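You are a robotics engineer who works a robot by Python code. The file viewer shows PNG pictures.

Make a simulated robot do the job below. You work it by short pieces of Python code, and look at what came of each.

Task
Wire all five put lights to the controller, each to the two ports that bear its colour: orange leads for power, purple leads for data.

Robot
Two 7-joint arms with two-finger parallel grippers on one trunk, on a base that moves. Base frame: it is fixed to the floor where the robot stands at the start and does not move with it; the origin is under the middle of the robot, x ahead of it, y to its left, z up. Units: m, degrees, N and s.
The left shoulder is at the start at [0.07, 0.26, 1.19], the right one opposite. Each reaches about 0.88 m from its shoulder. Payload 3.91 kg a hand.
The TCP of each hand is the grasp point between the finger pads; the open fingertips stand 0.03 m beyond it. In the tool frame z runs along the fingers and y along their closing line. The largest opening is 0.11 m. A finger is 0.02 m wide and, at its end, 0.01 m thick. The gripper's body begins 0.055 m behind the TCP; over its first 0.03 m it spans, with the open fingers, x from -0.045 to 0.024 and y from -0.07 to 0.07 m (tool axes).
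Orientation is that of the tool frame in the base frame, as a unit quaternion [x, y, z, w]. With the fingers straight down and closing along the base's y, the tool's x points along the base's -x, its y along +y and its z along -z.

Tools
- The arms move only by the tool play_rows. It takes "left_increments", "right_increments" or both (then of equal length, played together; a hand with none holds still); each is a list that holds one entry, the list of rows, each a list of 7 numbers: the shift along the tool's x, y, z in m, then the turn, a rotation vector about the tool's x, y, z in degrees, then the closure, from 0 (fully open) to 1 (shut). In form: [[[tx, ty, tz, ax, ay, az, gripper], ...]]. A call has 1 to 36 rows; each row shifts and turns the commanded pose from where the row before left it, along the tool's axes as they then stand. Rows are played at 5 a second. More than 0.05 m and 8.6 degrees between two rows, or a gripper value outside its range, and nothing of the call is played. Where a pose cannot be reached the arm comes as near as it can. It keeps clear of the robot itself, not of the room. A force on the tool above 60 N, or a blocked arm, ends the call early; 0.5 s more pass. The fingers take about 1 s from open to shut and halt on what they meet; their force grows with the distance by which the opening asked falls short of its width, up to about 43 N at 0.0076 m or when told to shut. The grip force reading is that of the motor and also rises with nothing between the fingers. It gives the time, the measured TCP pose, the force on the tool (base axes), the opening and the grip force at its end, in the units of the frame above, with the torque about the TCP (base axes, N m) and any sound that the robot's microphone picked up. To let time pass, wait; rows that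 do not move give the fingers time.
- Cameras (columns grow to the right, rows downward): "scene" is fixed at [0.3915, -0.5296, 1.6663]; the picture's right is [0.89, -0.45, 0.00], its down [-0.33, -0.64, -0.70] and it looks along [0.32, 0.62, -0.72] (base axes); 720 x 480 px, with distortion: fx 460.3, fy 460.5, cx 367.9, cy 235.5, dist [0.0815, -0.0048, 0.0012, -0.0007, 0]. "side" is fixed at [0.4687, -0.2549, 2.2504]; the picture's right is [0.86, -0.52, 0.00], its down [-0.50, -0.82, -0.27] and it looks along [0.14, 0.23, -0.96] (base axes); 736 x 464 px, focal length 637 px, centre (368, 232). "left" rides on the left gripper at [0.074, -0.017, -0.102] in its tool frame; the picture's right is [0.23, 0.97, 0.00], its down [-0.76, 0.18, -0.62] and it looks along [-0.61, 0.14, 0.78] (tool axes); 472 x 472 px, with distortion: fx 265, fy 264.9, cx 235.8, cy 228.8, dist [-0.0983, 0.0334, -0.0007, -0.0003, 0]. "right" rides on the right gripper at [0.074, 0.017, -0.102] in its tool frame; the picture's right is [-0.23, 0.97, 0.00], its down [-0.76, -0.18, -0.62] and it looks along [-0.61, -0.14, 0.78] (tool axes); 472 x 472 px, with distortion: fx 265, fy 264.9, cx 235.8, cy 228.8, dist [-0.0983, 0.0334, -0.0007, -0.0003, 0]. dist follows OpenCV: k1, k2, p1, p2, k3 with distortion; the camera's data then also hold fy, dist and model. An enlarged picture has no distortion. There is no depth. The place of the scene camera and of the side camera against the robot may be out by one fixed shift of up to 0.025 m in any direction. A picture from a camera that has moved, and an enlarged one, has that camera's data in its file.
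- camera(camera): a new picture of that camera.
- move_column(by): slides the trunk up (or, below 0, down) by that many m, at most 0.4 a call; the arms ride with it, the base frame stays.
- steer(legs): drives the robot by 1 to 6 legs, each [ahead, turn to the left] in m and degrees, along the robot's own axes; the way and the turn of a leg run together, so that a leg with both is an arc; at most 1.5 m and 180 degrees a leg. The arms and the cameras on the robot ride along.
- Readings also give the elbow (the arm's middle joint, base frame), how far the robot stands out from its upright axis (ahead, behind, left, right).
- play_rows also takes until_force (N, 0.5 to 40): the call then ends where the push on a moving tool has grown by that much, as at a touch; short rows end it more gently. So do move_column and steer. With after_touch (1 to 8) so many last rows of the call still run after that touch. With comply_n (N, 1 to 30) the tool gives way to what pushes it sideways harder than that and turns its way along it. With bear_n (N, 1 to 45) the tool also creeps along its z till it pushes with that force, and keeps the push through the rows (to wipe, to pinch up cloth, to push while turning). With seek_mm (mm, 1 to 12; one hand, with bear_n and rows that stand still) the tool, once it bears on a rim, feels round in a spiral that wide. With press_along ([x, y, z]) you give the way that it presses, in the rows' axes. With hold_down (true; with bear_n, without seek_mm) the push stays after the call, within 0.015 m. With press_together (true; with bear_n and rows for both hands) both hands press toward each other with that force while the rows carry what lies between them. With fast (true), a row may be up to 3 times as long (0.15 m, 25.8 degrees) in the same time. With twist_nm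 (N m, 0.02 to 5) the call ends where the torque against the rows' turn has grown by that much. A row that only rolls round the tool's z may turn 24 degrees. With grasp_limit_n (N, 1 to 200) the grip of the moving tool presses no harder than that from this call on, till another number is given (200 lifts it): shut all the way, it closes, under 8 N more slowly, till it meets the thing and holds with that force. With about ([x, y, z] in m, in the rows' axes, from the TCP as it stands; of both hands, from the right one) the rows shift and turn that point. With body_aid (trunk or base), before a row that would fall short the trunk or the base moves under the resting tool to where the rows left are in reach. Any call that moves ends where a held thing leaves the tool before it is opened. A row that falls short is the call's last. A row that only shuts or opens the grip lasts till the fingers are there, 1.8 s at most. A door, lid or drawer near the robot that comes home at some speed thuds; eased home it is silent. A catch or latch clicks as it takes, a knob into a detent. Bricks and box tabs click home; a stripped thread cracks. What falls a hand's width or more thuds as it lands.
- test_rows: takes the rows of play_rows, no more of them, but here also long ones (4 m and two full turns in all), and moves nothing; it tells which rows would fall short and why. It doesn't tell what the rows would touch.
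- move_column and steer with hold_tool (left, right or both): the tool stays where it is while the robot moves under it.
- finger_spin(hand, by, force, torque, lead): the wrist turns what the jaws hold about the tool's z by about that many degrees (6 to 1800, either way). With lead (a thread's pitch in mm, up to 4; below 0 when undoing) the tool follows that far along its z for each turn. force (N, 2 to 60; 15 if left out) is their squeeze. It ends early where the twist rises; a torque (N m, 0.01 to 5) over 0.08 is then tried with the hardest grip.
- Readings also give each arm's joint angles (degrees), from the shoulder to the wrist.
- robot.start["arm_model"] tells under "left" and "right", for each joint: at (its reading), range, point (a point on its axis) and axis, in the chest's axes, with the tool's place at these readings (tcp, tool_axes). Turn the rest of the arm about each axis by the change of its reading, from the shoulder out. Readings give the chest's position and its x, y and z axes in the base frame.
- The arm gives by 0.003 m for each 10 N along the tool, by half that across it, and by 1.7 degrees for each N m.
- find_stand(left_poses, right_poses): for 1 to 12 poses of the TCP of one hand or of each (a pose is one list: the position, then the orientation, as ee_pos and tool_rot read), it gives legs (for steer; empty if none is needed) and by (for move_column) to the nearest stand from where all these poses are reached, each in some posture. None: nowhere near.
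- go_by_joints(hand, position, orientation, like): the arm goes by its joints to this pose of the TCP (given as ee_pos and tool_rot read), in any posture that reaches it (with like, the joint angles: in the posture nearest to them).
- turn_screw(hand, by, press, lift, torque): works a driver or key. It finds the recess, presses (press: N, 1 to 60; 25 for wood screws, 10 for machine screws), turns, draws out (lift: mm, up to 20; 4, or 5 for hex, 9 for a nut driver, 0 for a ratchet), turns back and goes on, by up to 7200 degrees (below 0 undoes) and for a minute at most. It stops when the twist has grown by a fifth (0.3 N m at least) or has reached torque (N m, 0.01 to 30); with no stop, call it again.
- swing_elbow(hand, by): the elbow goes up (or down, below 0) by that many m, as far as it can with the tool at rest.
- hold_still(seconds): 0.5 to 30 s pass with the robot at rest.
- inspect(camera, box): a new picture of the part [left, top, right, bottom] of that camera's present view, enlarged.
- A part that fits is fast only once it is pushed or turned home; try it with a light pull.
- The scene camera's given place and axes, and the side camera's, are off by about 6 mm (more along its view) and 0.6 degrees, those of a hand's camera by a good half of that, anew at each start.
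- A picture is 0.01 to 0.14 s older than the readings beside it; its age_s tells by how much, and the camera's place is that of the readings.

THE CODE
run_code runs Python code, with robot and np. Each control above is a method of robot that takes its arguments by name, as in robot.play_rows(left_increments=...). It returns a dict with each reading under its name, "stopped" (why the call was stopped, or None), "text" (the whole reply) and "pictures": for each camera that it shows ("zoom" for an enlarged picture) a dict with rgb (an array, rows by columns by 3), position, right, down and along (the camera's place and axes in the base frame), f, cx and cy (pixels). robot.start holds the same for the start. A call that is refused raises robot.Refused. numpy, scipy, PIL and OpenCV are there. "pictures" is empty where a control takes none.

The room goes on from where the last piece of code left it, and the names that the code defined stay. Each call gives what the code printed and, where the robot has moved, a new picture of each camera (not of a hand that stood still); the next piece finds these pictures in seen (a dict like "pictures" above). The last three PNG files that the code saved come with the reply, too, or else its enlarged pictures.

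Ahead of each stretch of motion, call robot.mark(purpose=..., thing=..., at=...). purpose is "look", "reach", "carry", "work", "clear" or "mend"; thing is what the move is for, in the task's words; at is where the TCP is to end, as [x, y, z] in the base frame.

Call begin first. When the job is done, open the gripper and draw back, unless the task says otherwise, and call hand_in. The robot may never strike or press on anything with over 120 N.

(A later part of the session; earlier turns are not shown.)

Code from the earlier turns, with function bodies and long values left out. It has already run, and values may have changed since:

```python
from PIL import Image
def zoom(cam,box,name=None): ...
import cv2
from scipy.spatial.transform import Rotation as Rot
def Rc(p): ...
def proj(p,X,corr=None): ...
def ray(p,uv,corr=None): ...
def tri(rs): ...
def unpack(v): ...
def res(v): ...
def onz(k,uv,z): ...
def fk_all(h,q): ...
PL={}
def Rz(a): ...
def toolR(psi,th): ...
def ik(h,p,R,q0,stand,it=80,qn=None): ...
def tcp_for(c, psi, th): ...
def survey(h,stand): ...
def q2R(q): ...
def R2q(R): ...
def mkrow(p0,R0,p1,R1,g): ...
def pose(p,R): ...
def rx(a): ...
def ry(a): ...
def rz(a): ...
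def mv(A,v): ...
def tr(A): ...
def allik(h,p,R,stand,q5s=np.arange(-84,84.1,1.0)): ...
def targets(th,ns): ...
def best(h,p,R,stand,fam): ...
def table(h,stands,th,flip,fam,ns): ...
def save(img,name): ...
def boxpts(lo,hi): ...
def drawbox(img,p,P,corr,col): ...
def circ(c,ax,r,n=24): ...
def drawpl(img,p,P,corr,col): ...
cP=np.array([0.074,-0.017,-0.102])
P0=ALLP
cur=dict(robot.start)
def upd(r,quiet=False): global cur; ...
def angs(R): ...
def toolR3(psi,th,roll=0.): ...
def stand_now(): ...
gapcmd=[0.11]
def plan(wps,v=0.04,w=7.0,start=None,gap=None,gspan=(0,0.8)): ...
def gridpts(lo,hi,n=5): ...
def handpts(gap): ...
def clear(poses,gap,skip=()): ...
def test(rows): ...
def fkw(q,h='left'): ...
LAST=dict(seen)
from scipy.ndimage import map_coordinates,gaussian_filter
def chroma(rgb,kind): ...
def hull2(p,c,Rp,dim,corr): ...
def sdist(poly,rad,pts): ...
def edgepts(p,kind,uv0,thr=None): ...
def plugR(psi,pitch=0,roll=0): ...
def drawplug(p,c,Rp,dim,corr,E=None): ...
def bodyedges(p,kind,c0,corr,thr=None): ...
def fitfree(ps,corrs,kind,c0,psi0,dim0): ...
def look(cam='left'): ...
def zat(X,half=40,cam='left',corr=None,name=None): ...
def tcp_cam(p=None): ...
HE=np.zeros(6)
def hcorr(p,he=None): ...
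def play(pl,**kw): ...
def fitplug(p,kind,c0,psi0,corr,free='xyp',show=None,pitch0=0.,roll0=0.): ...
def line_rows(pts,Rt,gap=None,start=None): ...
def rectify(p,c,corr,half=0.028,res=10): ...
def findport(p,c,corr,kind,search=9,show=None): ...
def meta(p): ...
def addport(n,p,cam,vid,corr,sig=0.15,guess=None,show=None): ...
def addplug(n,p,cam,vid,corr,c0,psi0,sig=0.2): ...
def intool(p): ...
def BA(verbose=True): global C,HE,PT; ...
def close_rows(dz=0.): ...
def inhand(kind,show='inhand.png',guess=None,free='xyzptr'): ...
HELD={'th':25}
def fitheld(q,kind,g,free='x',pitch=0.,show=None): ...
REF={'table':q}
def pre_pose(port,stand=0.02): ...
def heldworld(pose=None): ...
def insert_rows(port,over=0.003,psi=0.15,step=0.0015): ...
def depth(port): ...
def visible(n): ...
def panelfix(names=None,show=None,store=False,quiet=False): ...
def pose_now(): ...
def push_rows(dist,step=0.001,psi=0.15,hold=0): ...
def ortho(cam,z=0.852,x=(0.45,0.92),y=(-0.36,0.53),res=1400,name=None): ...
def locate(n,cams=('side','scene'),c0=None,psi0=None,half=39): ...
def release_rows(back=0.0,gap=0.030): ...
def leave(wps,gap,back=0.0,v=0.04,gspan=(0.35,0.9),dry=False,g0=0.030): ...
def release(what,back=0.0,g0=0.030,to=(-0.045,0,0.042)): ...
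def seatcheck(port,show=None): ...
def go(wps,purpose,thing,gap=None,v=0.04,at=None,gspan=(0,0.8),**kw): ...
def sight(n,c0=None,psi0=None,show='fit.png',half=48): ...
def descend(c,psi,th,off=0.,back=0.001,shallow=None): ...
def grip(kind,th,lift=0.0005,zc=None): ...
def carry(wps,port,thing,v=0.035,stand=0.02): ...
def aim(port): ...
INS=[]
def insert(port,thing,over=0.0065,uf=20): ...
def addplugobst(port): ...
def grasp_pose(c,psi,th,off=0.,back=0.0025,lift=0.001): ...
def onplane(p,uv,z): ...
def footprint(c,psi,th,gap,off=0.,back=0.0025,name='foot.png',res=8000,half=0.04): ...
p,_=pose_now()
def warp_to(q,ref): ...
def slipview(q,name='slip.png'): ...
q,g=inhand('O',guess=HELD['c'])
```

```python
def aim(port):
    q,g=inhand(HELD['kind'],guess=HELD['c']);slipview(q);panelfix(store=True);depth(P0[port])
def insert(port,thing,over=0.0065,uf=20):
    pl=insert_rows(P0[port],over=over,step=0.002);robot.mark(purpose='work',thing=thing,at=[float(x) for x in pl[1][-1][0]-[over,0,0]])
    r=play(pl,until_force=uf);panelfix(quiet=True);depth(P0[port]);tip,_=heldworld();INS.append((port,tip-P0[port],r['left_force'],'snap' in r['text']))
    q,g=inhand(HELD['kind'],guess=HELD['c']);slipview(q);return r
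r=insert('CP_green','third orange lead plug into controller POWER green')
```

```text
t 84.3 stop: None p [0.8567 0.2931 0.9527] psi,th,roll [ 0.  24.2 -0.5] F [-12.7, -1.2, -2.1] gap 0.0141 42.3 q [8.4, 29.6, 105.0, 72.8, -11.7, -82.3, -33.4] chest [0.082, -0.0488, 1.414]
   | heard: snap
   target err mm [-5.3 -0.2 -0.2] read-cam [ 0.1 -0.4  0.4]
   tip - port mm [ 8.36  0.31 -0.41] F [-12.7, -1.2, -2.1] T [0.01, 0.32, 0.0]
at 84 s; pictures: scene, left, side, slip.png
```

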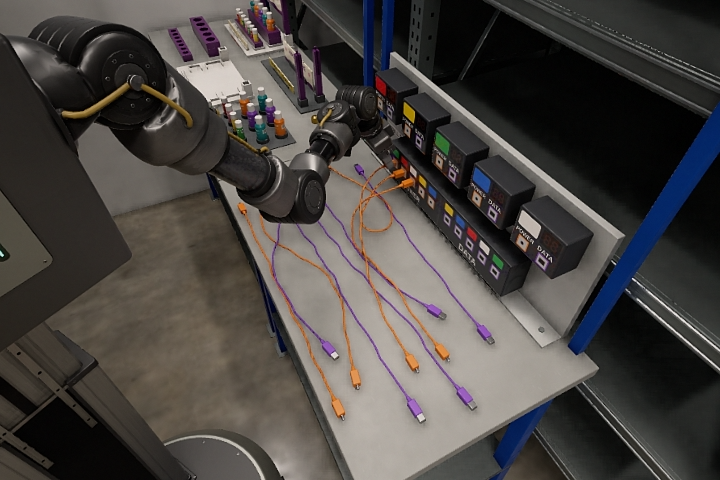

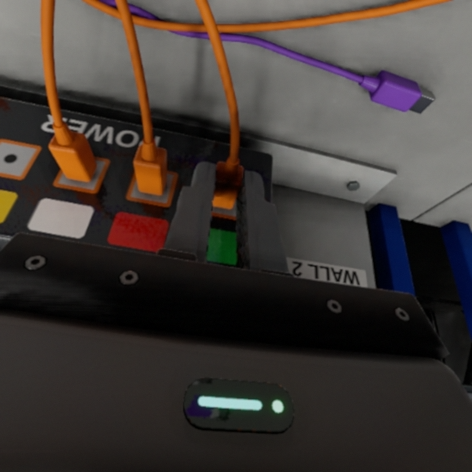

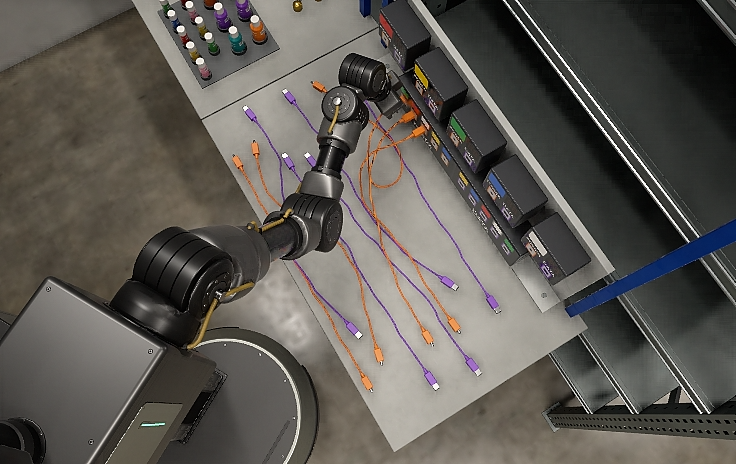

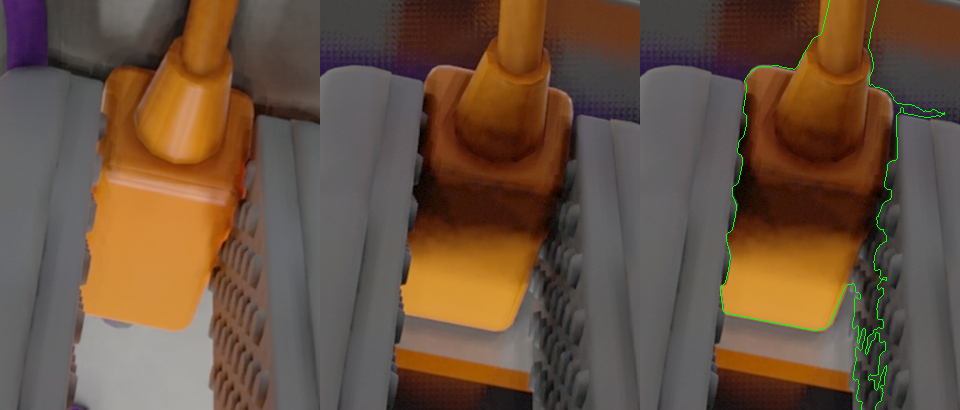

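```python
def release(what,back=0.0075,g0=0.030,to=(-0.045,0,0.042)):
    rows,_,_=release_rows(back,g0);p,R=pose_now();p=p-[0.002,0,0];a=angs(R);gapcmd[0]=g0
    pl=plan([(*(p+np.array(to)*[0.35,0.1,0.55]),a[0],a[1]),(*(p+to),a[0],a[1])],start=(p,R),v=0.03)
    robot.mark(purpose='clear',thing=what,at=[float(x) for x in p+to]);return play((rows+pl[0],pl[1],g0))
release('third orange lead plug in controller POWER green');seatcheck('CP_green','seat.png');addplugobst('CP_green')
pg,Rg=grasp_pose(*PL['P5R'],25,off=-0.008,lift=0);pre=pg+[0,0,0.03]
go([(0.77,0.2,1.02,-10,25),(0.77,-0.08,1.0,-60,25),(pre[0]-0.01,pre[1],0.95,-88,25),(*pre,PL['P5R'][1],25)],'reach','first purple lead, right plug',gap=0.042,at=pg,v=0.045)
s1,s2=sight('P5R')
```

```text
t 86.7 stop: None p [0.8081 0.2925 0.9949] psi,th,roll [-0.  24.7  0.6] F [1.2, 0.0, 0.4] gap 0.0297 0.2 q [12.0, 25.3, 110.2, 90.1, -15.3, -93.9, -36.7] chest [0.0834, -0.0481, 1.414]
   target err mm [-1.7 -1.4 -0.2] read-cam [-0.5  0.5 -0.1]
   clear [('rail-ctrl', 0.0166), ('wrist-lights', 0.0204)]
t 90.2 stop: None p [ 0.8112 -0.1813  0.9115] psi,th,roll [-90.5  25.1   0.2] F [0.3, -0.9, 0.0] gap 0.0416 0.0 q [30.3, 8.2, 75.1, 71.9, -37.2, -94.5, -64.8] chest [0.0826, -0.0481, 1.4162]
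   target err mm [0.4 0.5 0.1] read-cam [ 0.2 -0.5  0.6]
   sight P5R [ 0.819  -0.1954  0.857 ] -90.6 0.04 | free z [ 0.8186 -0.1934  0.8586] -90.1 0.04
at 90 s; pictures: scene, left, side, seat.png, fit.png
```

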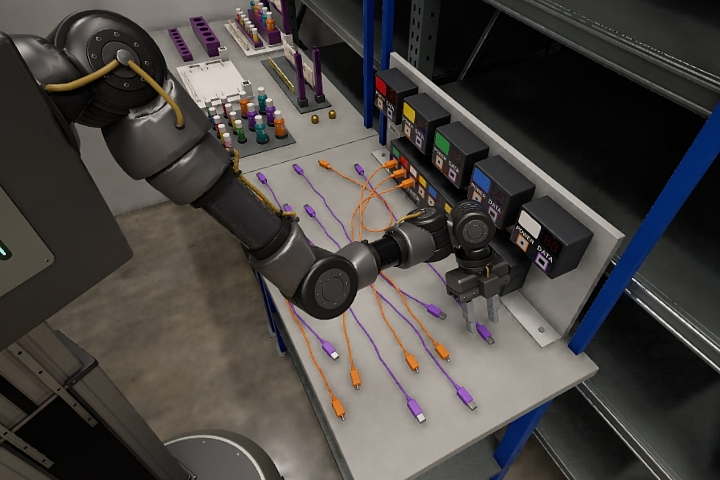

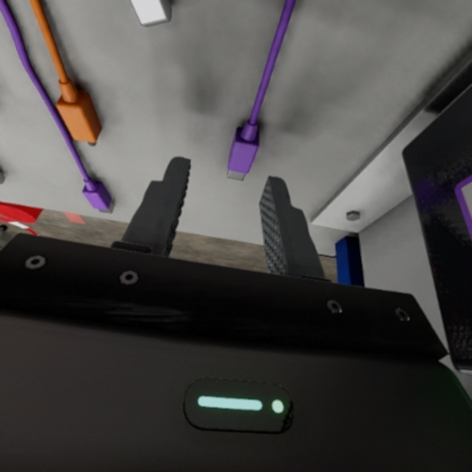

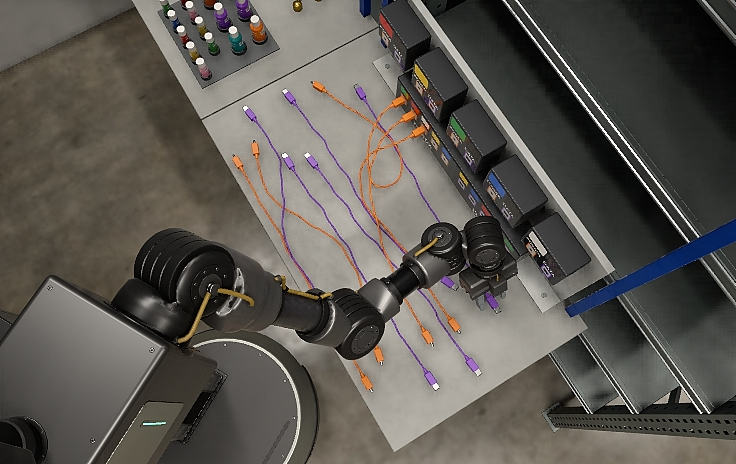

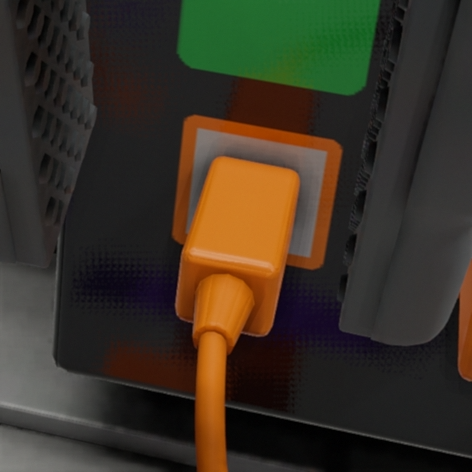

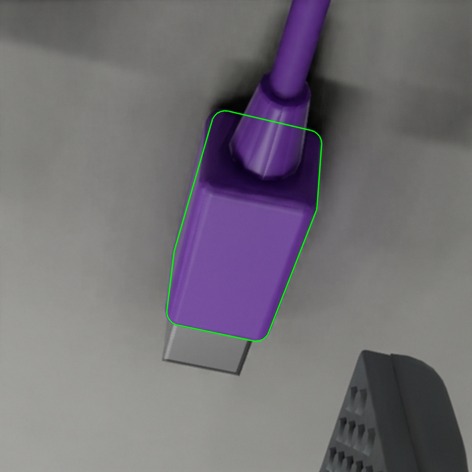

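```python
dz=descend(s1[0],s1[1][0],25,off=-0.008)
if abs(dz)<0.002: grip('P',25)
```

```text
t 93.4 stop: stopped in row 13 (left hand): the force on the tool changed by as much as was asked; the commanded pose now lies on the row's line, as far along as the tool got p [ 0.8131 -0.1829  0.8809] psi,th,roll [-90.4  25.1   0.1] F [0.2, 0.1, 0.0] gap 0.0416 0.0 q [27.7, 10.1, 72.3, 65.4, -35.5, -87.8, -64.6] chest [0.0825, -0.0482, 1.4161]
   target err mm [ 2.  -1.2  3.2] read-cam [-0.1  0.1  1.5]
   height over plan mm -0.5
t 94.8 stop: None p [ 0.8134 -0.183   0.8809] psi,th,roll [-90.4  25.1   0.1] F [-0.7, 0.6, 1.1] gap 0.0135 42.4 q [27.8, 10.1, 72.4, 65.3, -35.5, -87.7, -64.6] chest [0.0827, -0.0483, 1.4162]
   in hand [ 0.015   0.     -0.0249] [-0.  0.] gap 0.0135
at 95 s; pictures: scene, left, side, inhand.png
```

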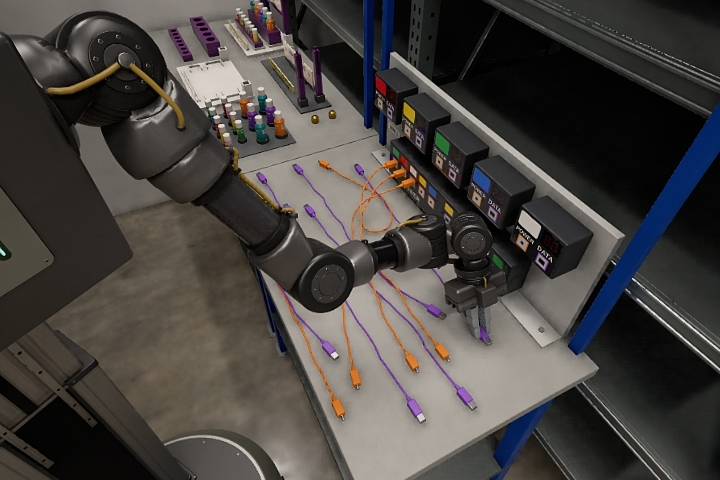

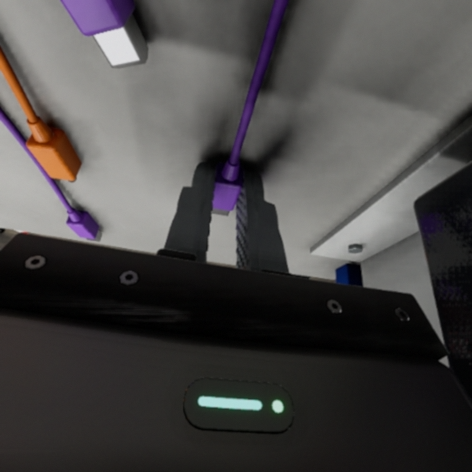

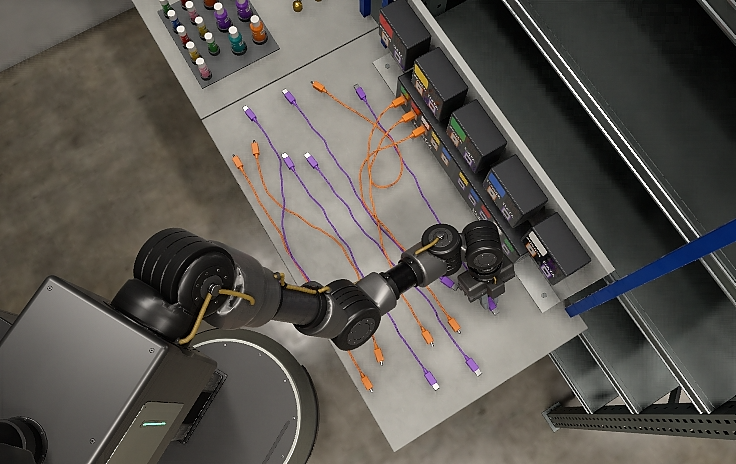

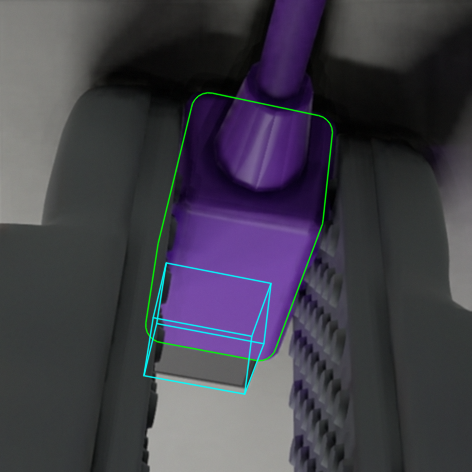

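```python
p,_=pose_now()
carry([(p[0]-0.005,p[1]+0.005,0.925,-86),(0.775,-0.13,0.97,-45),(0.77,-0.06,0.97,-8)],'CD_red','first purple lead plug to controller DATA red')
```

```text
rows 16 [('rail-lights', 0.0356), ('fing-ctrl', 0.0372), ('rail-ctrl', 0.0374)]
t 98.4 stop: None p [ 0.8289 -0.0327  0.9528] psi,th,roll [ 0.2 24.8 -0.1] F [0.0, 0.1, 1.7] gap 0.0136 42.2 q [3.7, 11.9, 49.2, 98.1, -2.4, -85.3, 14.1] chest [0.0825, -0.0482, 1.4162]
   target err mm [0.3 0.5 3.2] read-cam [ 0.5 -0.4 -0.4]
   fix ['CD_white', 'CD_green', 'CD_yellow', 'CP_blue', 'CP_yellow'] dTCP mm [ 0.58 -1.43 -1.24] rot [0.07 0.04 0.18] res [ 0.6  0.2 -0.1  0.  -3.7 -1.2  0.2  0.2  0.4  0.2]
   tip - port mm [-19.81  -0.29   2.21] F [0.0, 0.1, 1.7] T [0.0, 0.02, -0.02]
at 98 s; pictures: scene, left, side, slip.png
```

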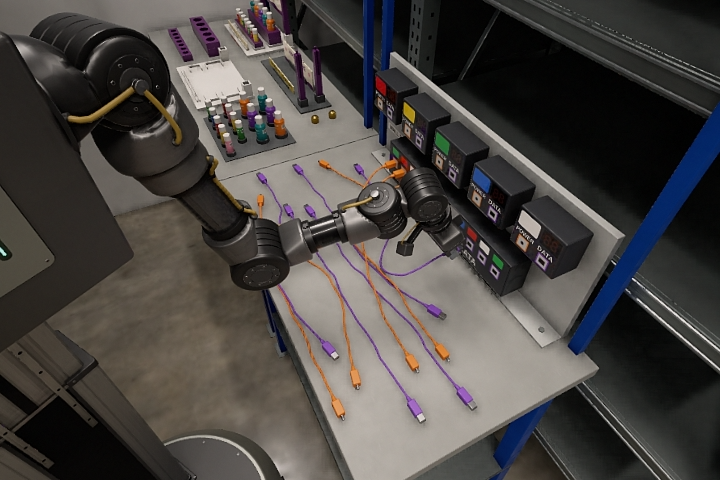

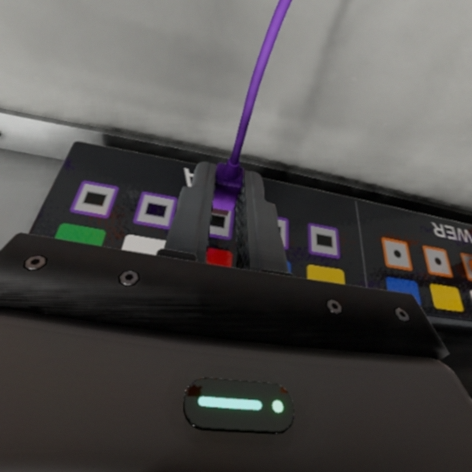

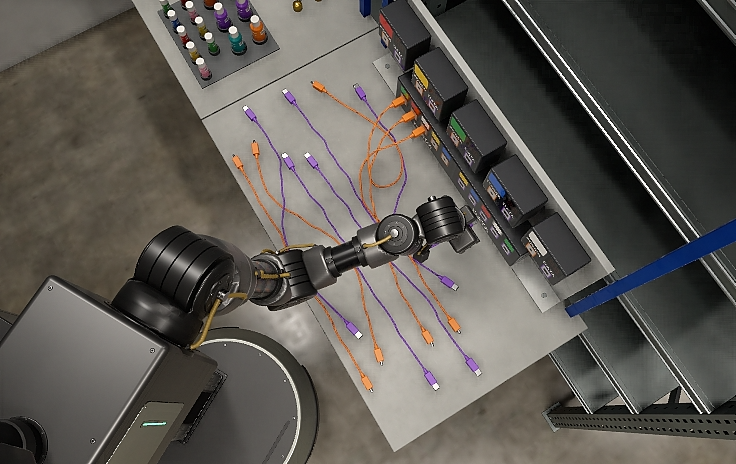

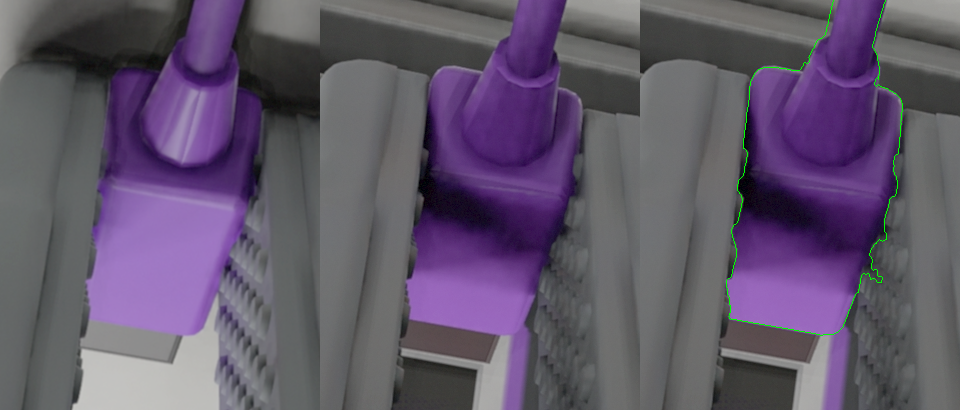

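```python
r=insert('CD_red','first purple lead plug into controller DATA red')
```

```text
t 101.7 stop: None p [ 0.8616 -0.0329  0.9492] psi,th,roll [-0.  24.9  0.1] F [-11.7, -1.8, 4.3] gap 0.0136 42.2 q [6.8, 15.6, 49.4, 90.6, -2.8, -82.5, 13.4] chest [0.0815, -0.0483, 1.4144]
   | heard: snap
   target err mm [-5.   0.4 -0.3] read-cam [-0.2 -0.1 -0.1]
   tip - port mm [12.74  0.35 -0.46] F [-11.7, -1.8, 4.3] T [-0.03, 0.14, 0.0]
at 102 s; pictures: scene, left, side, slip.png
```

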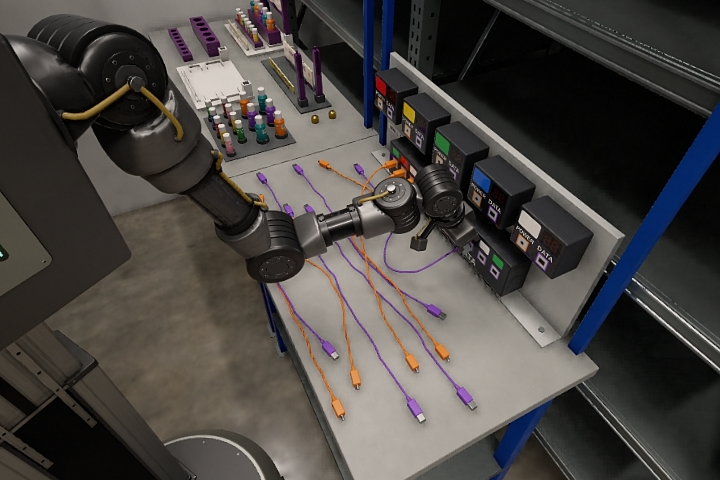

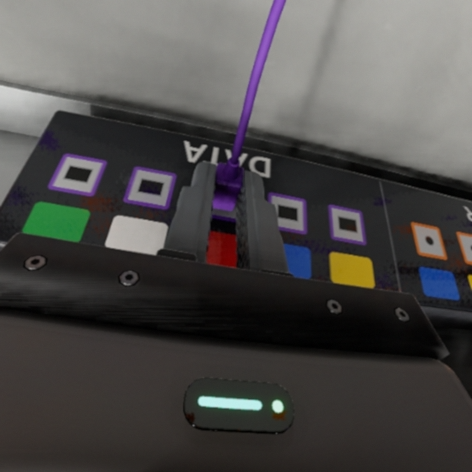

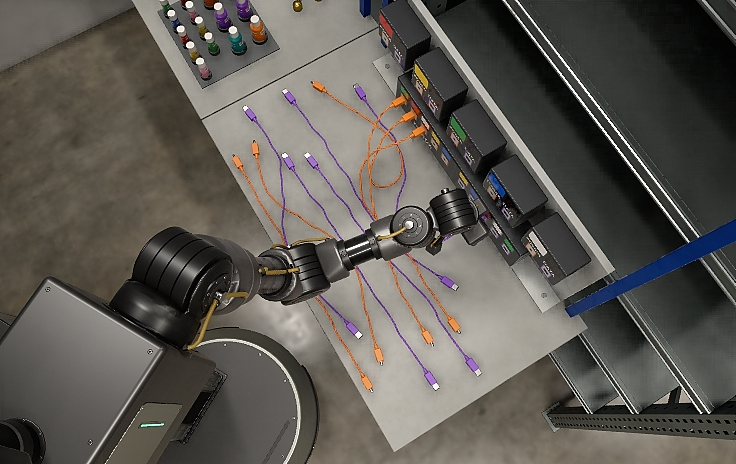

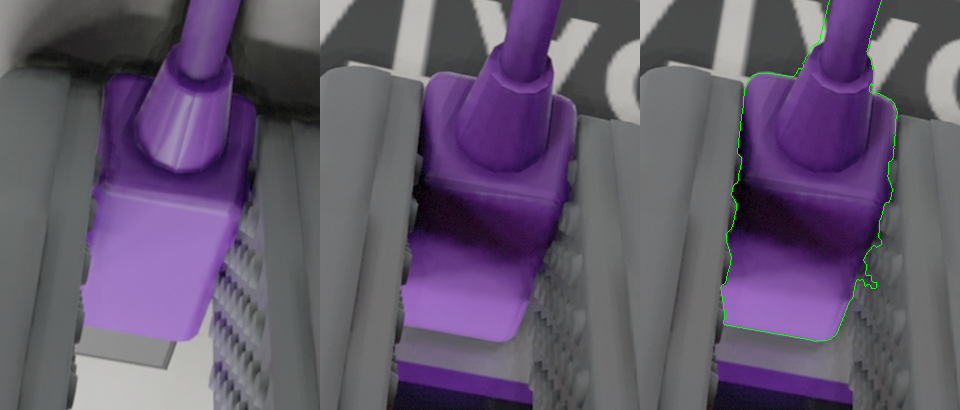

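```python
BIAS=np.array([0,0.0003,-0.0002])
release('first purple lead plug in controller DATA red');seatcheck('CD_red','seat.png');addplugobst('CD_red')
panelfix(store=True)
ortho('side',name='o_side.png');ortho('scene',name='o_scene.png');
```

```text
t 104.1 stop: None p [ 0.813  -0.0309  0.9893] psi,th,roll [ 0.1 25.3  0.1] F [-0.2, 0.2, 0.7] gap 0.0299 0.1 q [3.2, 11.3, 49.6, 106.2, -2.3, -92.3, 13.5] chest [0.0835, -0.0476, 1.4143]
   target err mm [-1.4  2.2 -1.8] read-cam [-0.1  0.  -0.9]
   fix ['CD_red', 'CD_white', 'CD_green', 'CD_yellow', 'CP_blue', 'CP_yellow'] dTCP mm [ 0.02 -0.33 -1.26] rot [0.22 0.02 0.19] res [ 0.7 -0.4  0.1  0.2  0.2  0.2 -3.4 -0.8  0.   0.3  0.5  0.2]
at 104 s; pictures: scene, left, side, seat.png, o_side.png, o_scene.png
```

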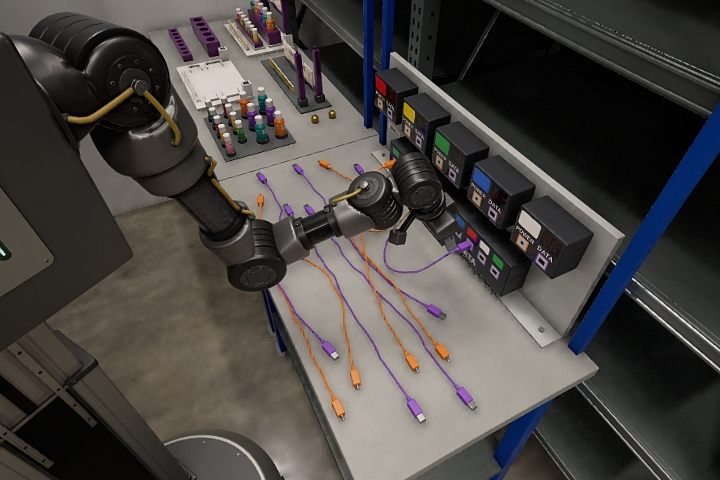

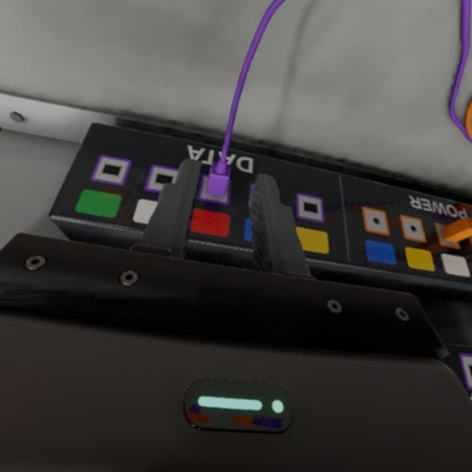

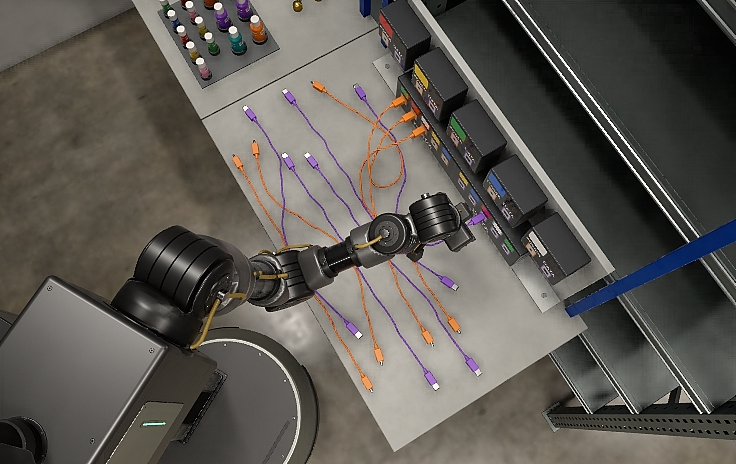

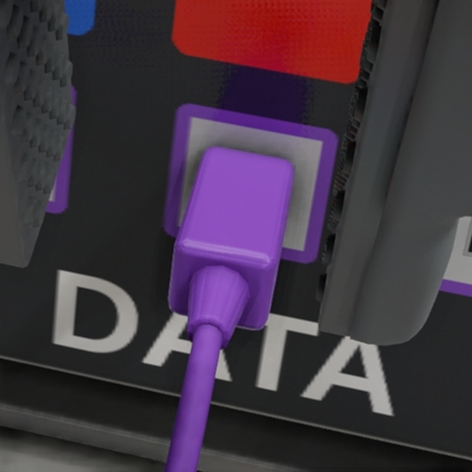

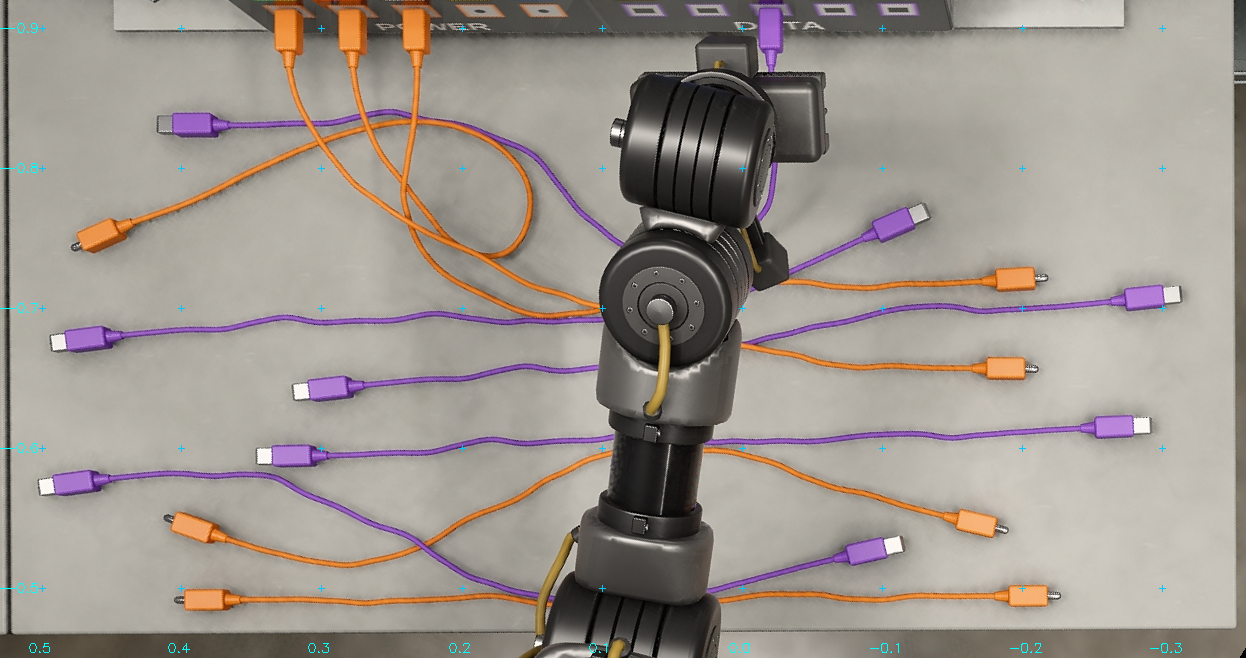

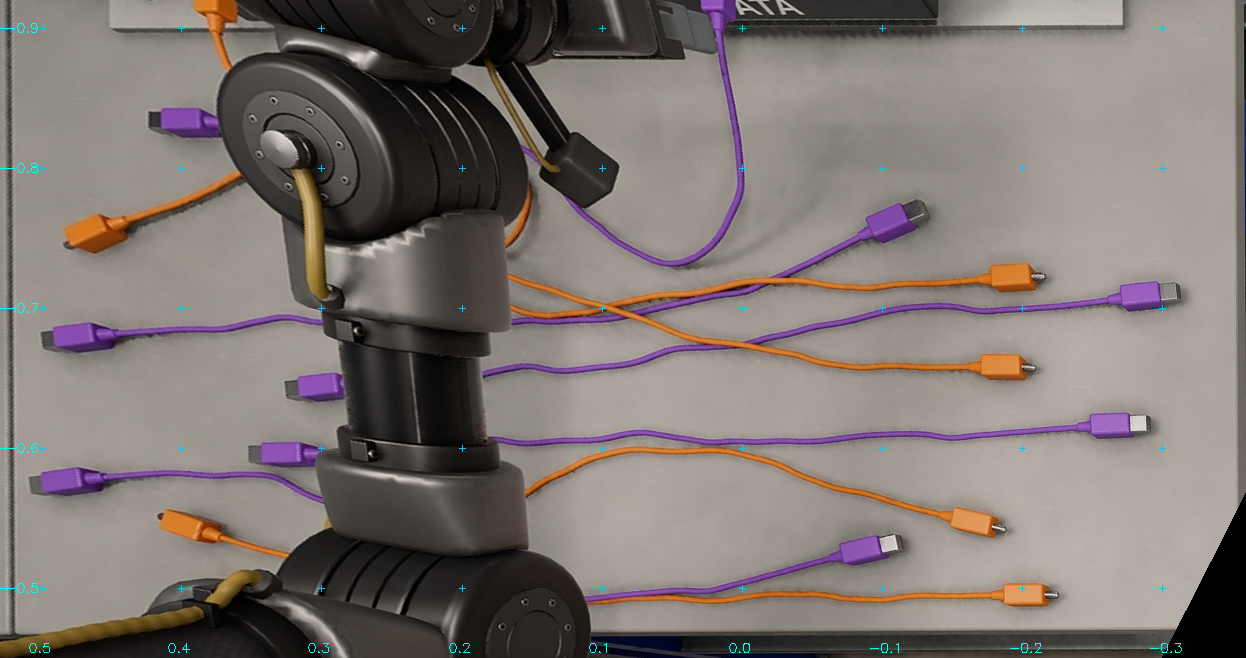

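```python
def regularize():
    global P0
    for grp,order,pitch in (('CP',['green','red','white','yellow','blue'],0.043),('CD',['yellow','blue','red','white','green'],0.043)):
        ys=np.array([P0[grp+'_'+c][1]+i*pitch for i,c in enumerate(order)]);print(grp,(ys-ys.mean())*1000)
def grip(kind,th,lift=0.0005,zc=None):
    r=play(close_rows(lift));t=np.radians(th)
    zc=-(0.03*np.cos(t)+0.01*np.sin(t)+0.0002-0.007) if zc is None else zc
    HELD.update(kind=kind,th=th,pitch=0.,c=np.array([0.03*np.sin(t)+0.002,0,zc]))
    q,g=inhand(kind,guess=HELD['c']);c,pt,e=fitheld(q,kind,HELD['c'],'x',show='inhand.png');HELD['c']=c;REF['table']=q;print('   in hand',c,e,'gap',r['left_finger_gap'])
regularize()
pg,Rg=grasp_pose(*PL['P4R'],25,lift=0);pre=pg+[0,0,0.03]
go([(0.77,-0.06,0.985,-30,25),(pre[0],pre[1],0.94,-64,25),(*pre,PL['P4R'][1],25)],'reach','second purple lead, right plug',gap=0.027,at=pg)
s1,s2=sight('P4R');footprint(s1[0],s1[1][0],25,0.027)
```

```text
CP [ 0.2408  0.2578 -0.0947 -0.0662 -0.3377]
CD [-0.3242 -0.0908  0.1124  0.1446  0.1581]
   clear [('fing-table', 0.0298), ('fing-CD_red', 0.0397)]
t 106.8 stop: None p [ 0.7518 -0.0945  0.9148] psi,th,roll [-66.2  25.4  -0.2] F [0.8, 0.3, 0.9] gap 0.0276 0.0 q [28.1, -4.0, 89.2, 97.3, -25.7, -96.8, -68.6] chest [0.0837, -0.0476, 1.4143]
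   target err mm [-0.6 -0.1  3.4] read-cam [0.  0.6 0.7]
   sight P4R [ 0.7586 -0.1088  0.857 ] -68.0 0.11 | free z [ 0.7568 -0.1058  0.8599] -67.1 0.05
at 107 s; pictures: scene, left, side, fit.png, foot.png
```

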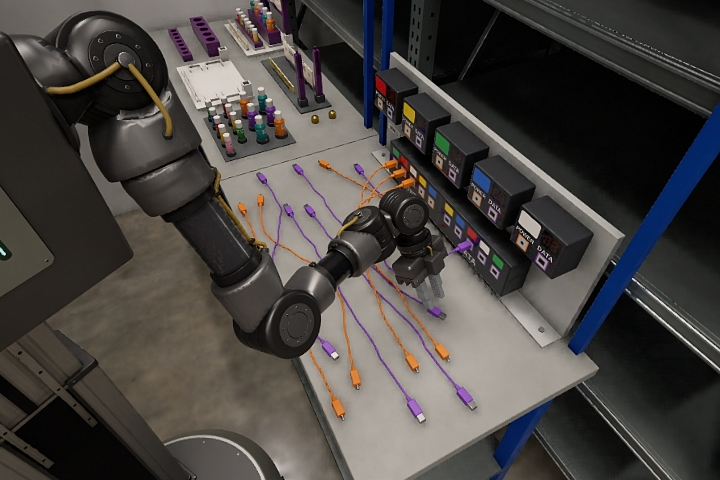

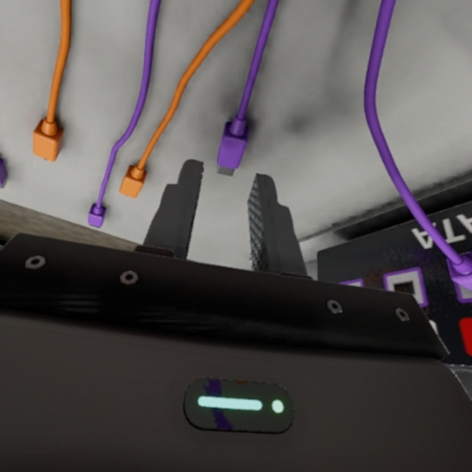

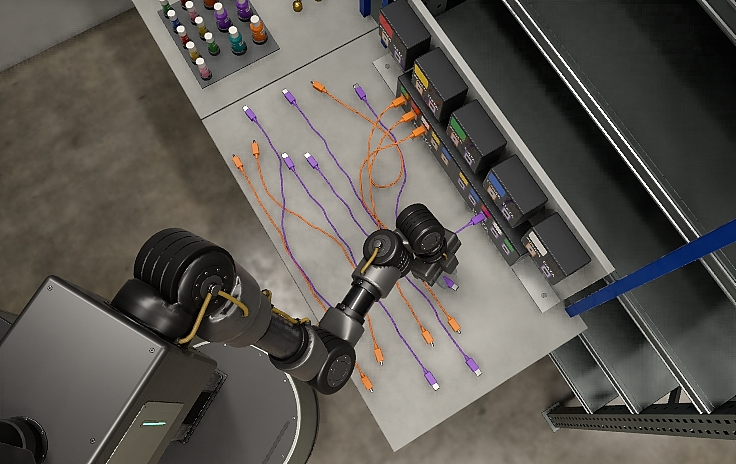

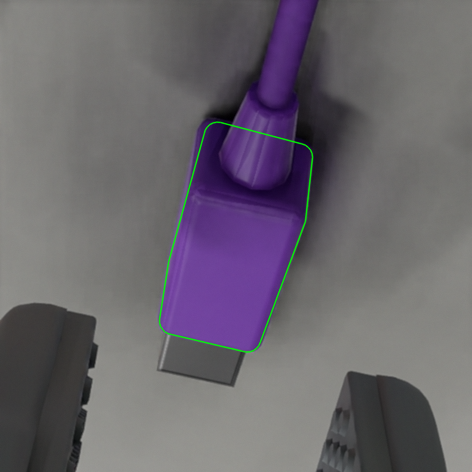

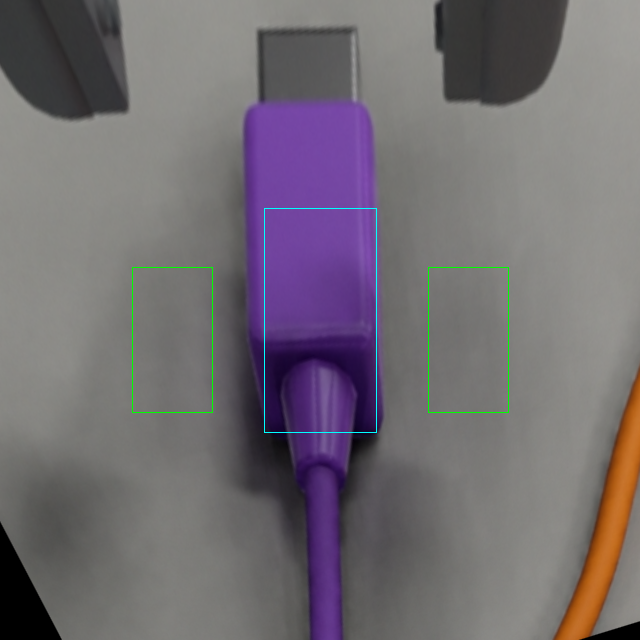

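```python
for grp,order in (('CP',['green','red','white','yellow','blue']),('CD',['yellow','blue','red','white','green'])):
    y0=np.mean([P0[grp+'_'+c][1]+i*0.043 for i,c in enumerate(order)])
    for i,c in enumerate(order): P0[grp+'_'+c][1]=y0-i*0.043
dz=descend(s1[0],-66.8,25)
assert abs(dz)<0.002
grip('P',25);assert 0.012<cur['left_finger_gap']<0.015
p,_=pose_now()
carry([(p[0]+0.003,p[1]-0.005,0.925,-60),(0.765,-0.115,0.965,-15)],'CD_green','second purple lead plug to controller DATA green')
```

```text
t 109.4 stop: stopped in row 11 (left hand): the force on the tool changed by as much as was asked; the commanded pose now lies on the row's line, as far along as the tool got p [ 0.7537 -0.0962  0.8815] psi,th,roll [-66.7  25.1   0. ] F [0.5, 0.1, 0.3] gap 0.0276 0.0 q [25.1, -3.4, 87.4, 91.4, -25.5, -90.6, -67.5] chest [0.0836, -0.0476, 1.4142]
   target err mm [0.5 0.  3.8] read-cam [0.6 0.3 0.3]
   height over plan mm 0.1
t 110.4 stop: None p [ 0.7536 -0.0979  0.8824] psi,th,roll [-66.6  25.    0.2] F [0.1, -0.6, -0.5] gap 0.0136 42.6 q [25.0, -3.5, 87.1, 91.5, -25.5, -90.6, -67.3] chest [0.0835, -0.0477, 1.4143]
   in hand [ 0.0129  0.     -0.0246] [0.01 0.64] gap 0.0136
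   rows 12 [('fing-ctrl', 0.0348), ('box-lights', 0.0422), ('fing-table', 0.0489)]
t 113.3 stop: None p [ 0.831  -0.1185  0.9482] psi,th,roll [-0.1 24.6 -0.2] F [-0.8, -0.8, -0.5] gap 0.0136 43.2 q [6.2, 16.5, 29.6, 92.9, 13.1, -85.1, 17.5] chest [0.0834, -0.0474, 1.4143]
   target err mm [ 0.   0.8 -1. ] read-cam [-1.4 -0.9  0.6]
   fix ['CD_red', 'CD_blue', 'CD_yellow'] dTCP mm [-1.47 -1.1   1.07] rot [ 0.02 -0.03  0.03] res [ 0.   0.2 -0.5 -0.3  0.4  0.1]
   tip - port mm [-20.22   0.45  -0.72] F [-0.8, -0.8, -0.5] T [0.03, -0.01, -0.01]
at 113 s; pictures: scene, left, side, inhand.png, slip.png
```

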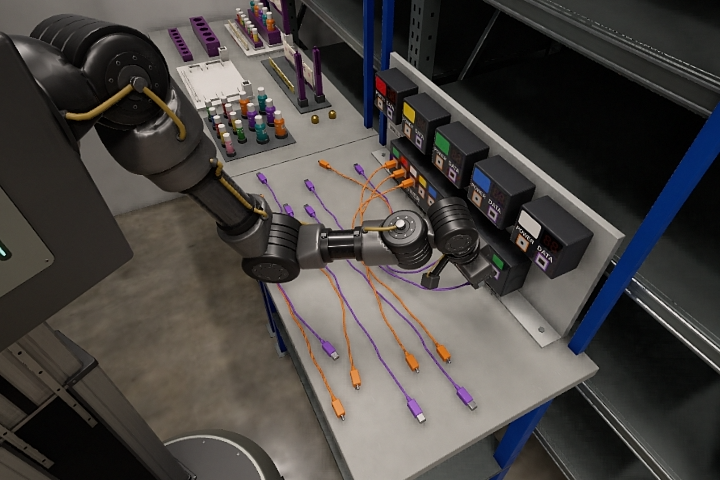

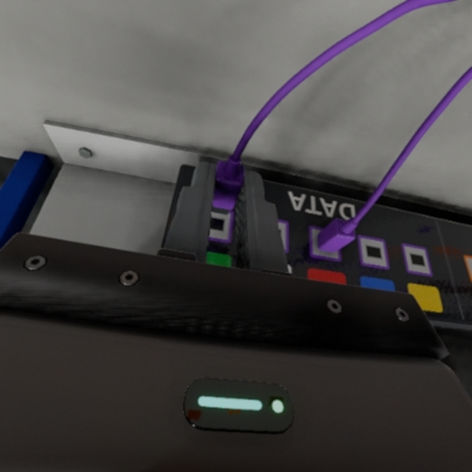

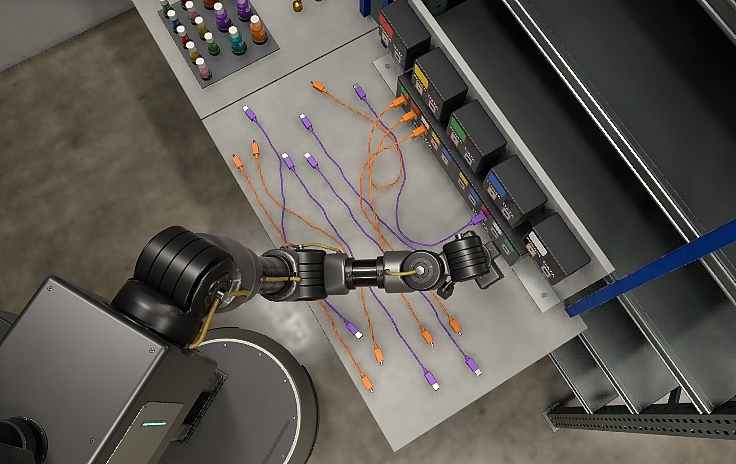

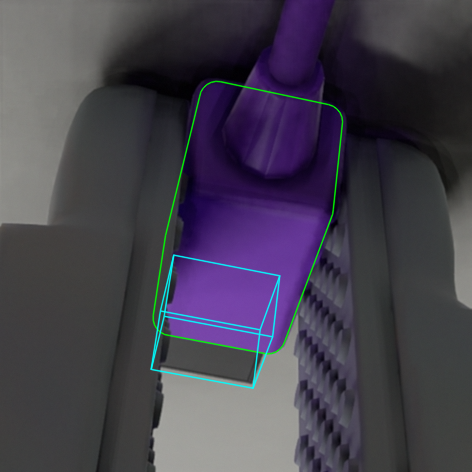

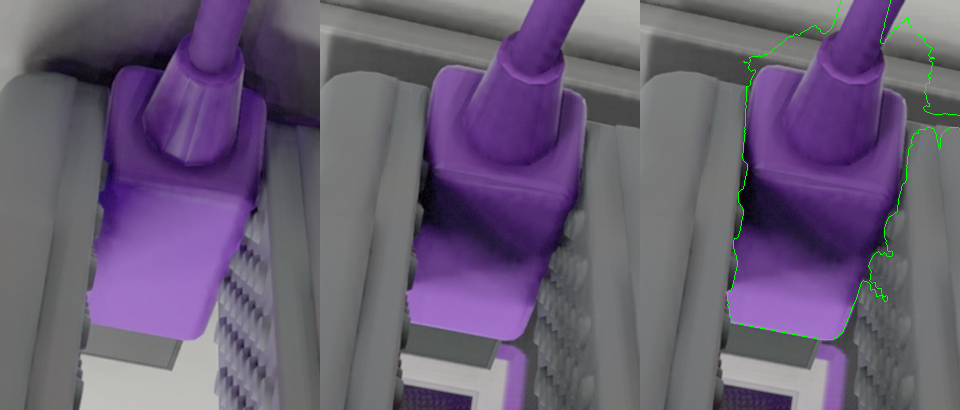

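```python
def fixcorr():
    b=LAST['left'];pos,R=pose_now();Rn=tcp_cam()[1];dR=R@Rn.T;cr=hcorr(b)
    return (pos+R@(cP+HE[:3])-b['position'],Rot.from_matrix(dR@Rot.from_rotvec(cr[1]).as_matrix()).as_rotvec())
def holeview(port,name='hole.png'):
    cr=fixcorr();p=zat(P0[port],40,corr=cr);im=rectify(p,P0[port],cr,half=0.016,res=12);im=(255*(im/255.)**0.7).astype(np.uint8).copy();m=im.shape[0]//2
    if port[1]=='D': cv2.rectangle(im,(m-78,m-54),(m+78,m+54),(0,255,0),1)
    else: cv2.circle(im,(m,m),39,(0,255,0),1)
    cv2.rectangle(im,(m-128,m-128),(m+128,m+128),(0,255,255),1)
    if name: save(im,name)
    return im
def aim(port):
    q,g=inhand(HELD['kind'],guess=HELD['c']);slipview(q);panelfix(store=True);depth(P0[port]);h=holeview(port,None)
    a=np.array(Image.open('slip.png'));save(np.hstack([a,cv2.resize(h,(a.shape[0],a.shape[0]))]),'slip.png')
holeview('CD_green')
r=insert('CD_green','second purple lead plug into controller DATA green')
```

```text
t 116.7 stop: None p [ 0.8638 -0.1193  0.9497] psi,th,roll [ 0.4 24.7  0.2] F [-11.1, -0.2, -0.7] gap 0.0136 43.1 q [10.6, 18.5, 31.3, 85.7, 11.6, -82.6, 16.2] chest [0.0805, -0.0476, 1.4157]
   | heard: snap
   target err mm [-5.2 -0.2  0.7] read-cam [-0.2 -0.1  0.5]
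   tip - port mm [12.15  0.29 -0.06] F [-11.1, -0.2, -0.7] T [-0.04, 0.18, -0.03]
at 117 s; pictures: scene, left, side, hole.png, slip.png
```

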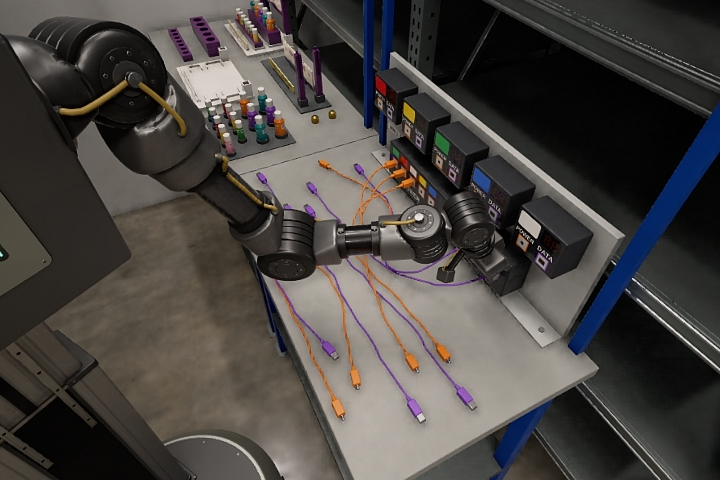

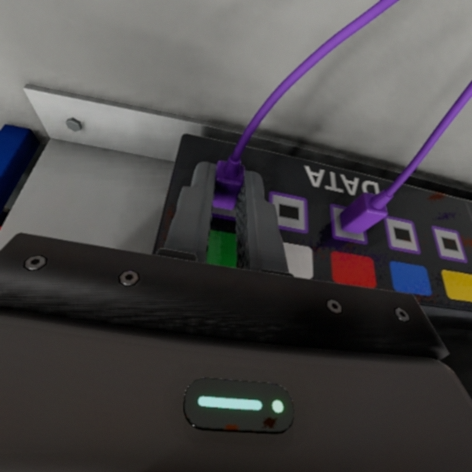

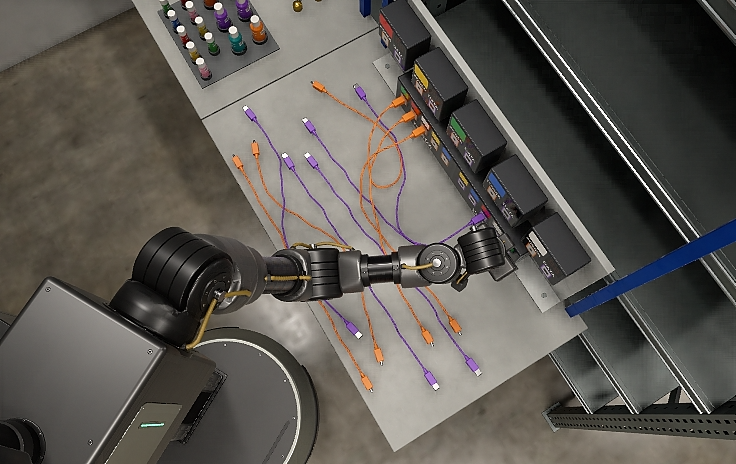

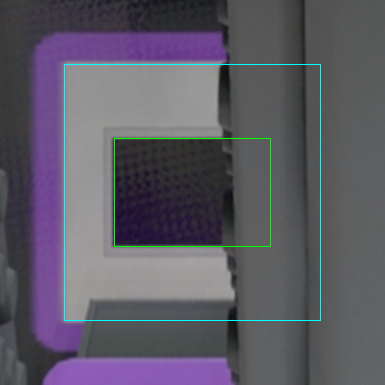

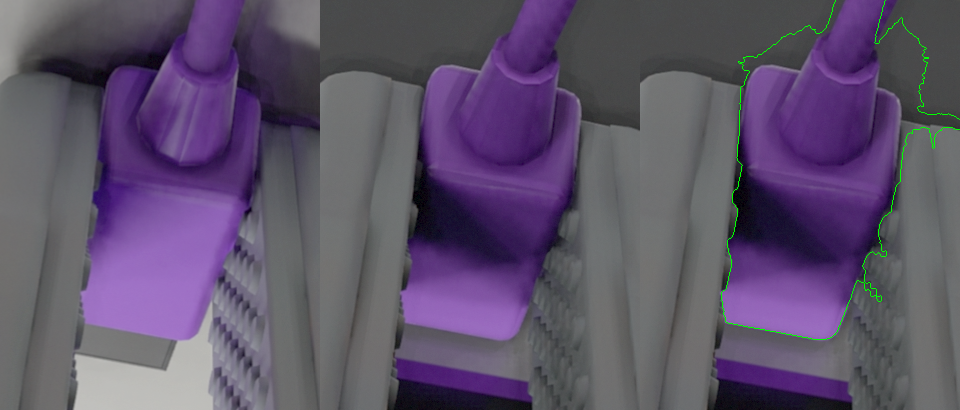

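```python
def reach(n,via,thing,th=25,gap=0.027,off=0.,v=0.045,h=0.03):
    pg,Rg=grasp_pose(*PL[n],th,off=off,lift=0);pre=pg+[0,0,h];ps=PL[n][1]
    go([tuple(w)+((th,) if len(w)==4 else ()) for w in via]+[(pre[0],pre[1],pre[2]+0.03,ps,th),(*pre,ps,th)],'reach',thing,gap=gap,at=pg,v=v)
    s1,s2=sight(n,show=None);footprint(s1[0],s1[1][0],th,gap,off);return s1[0],(s1[1][0]+s2[1][0])/2
release('second purple lead plug in controller DATA green');seatcheck('CD_green','seat.png');addplugobst('CD_green')
c,ps=reach('P3R',[(0.75,-0.2,0.99,-45)],'third purple lead, right plug')
```

```text
t 119.1 stop: None p [ 0.8164 -0.1195  0.9901] psi,th,roll [ 0.4 25.3  0.1] F [-0.1, 0.3, 0.1] gap 0.0297 0.1 q [4.2, 18.9, 26.3, 101.4, 15.0, -92.9, 20.2] chest [0.0841, -0.0489, 1.4148]
   target err mm [ 0.2 -0.1 -1.3] read-cam [-0.7  0.1  0.2]
   clear [('fing-table', 0.0298), ('fing-CD_green', 0.0394)]
t 122.4 stop: None p [ 0.7047 -0.2711  0.9132] psi,th,roll [-84.9  25.3  -0.2] F [0.6, 0.0, 0.4] gap 0.0283 0.0 q [24.1, -10.0, 60.0, 91.2, -19.7, -92.0, -62.6] chest [0.0843, -0.049, 1.4148]
   target err mm [-0.7  0.8  1.8] read-cam [-0.6  0.2  0. ]
   sight P3R [ 0.7075 -0.2863  0.857 ] -85.2 0.1 | free z [ 0.7068 -0.283   0.8597] -84.2 0.05
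at 122 s; pictures: scene, left, side, seat.png, foot.png
```

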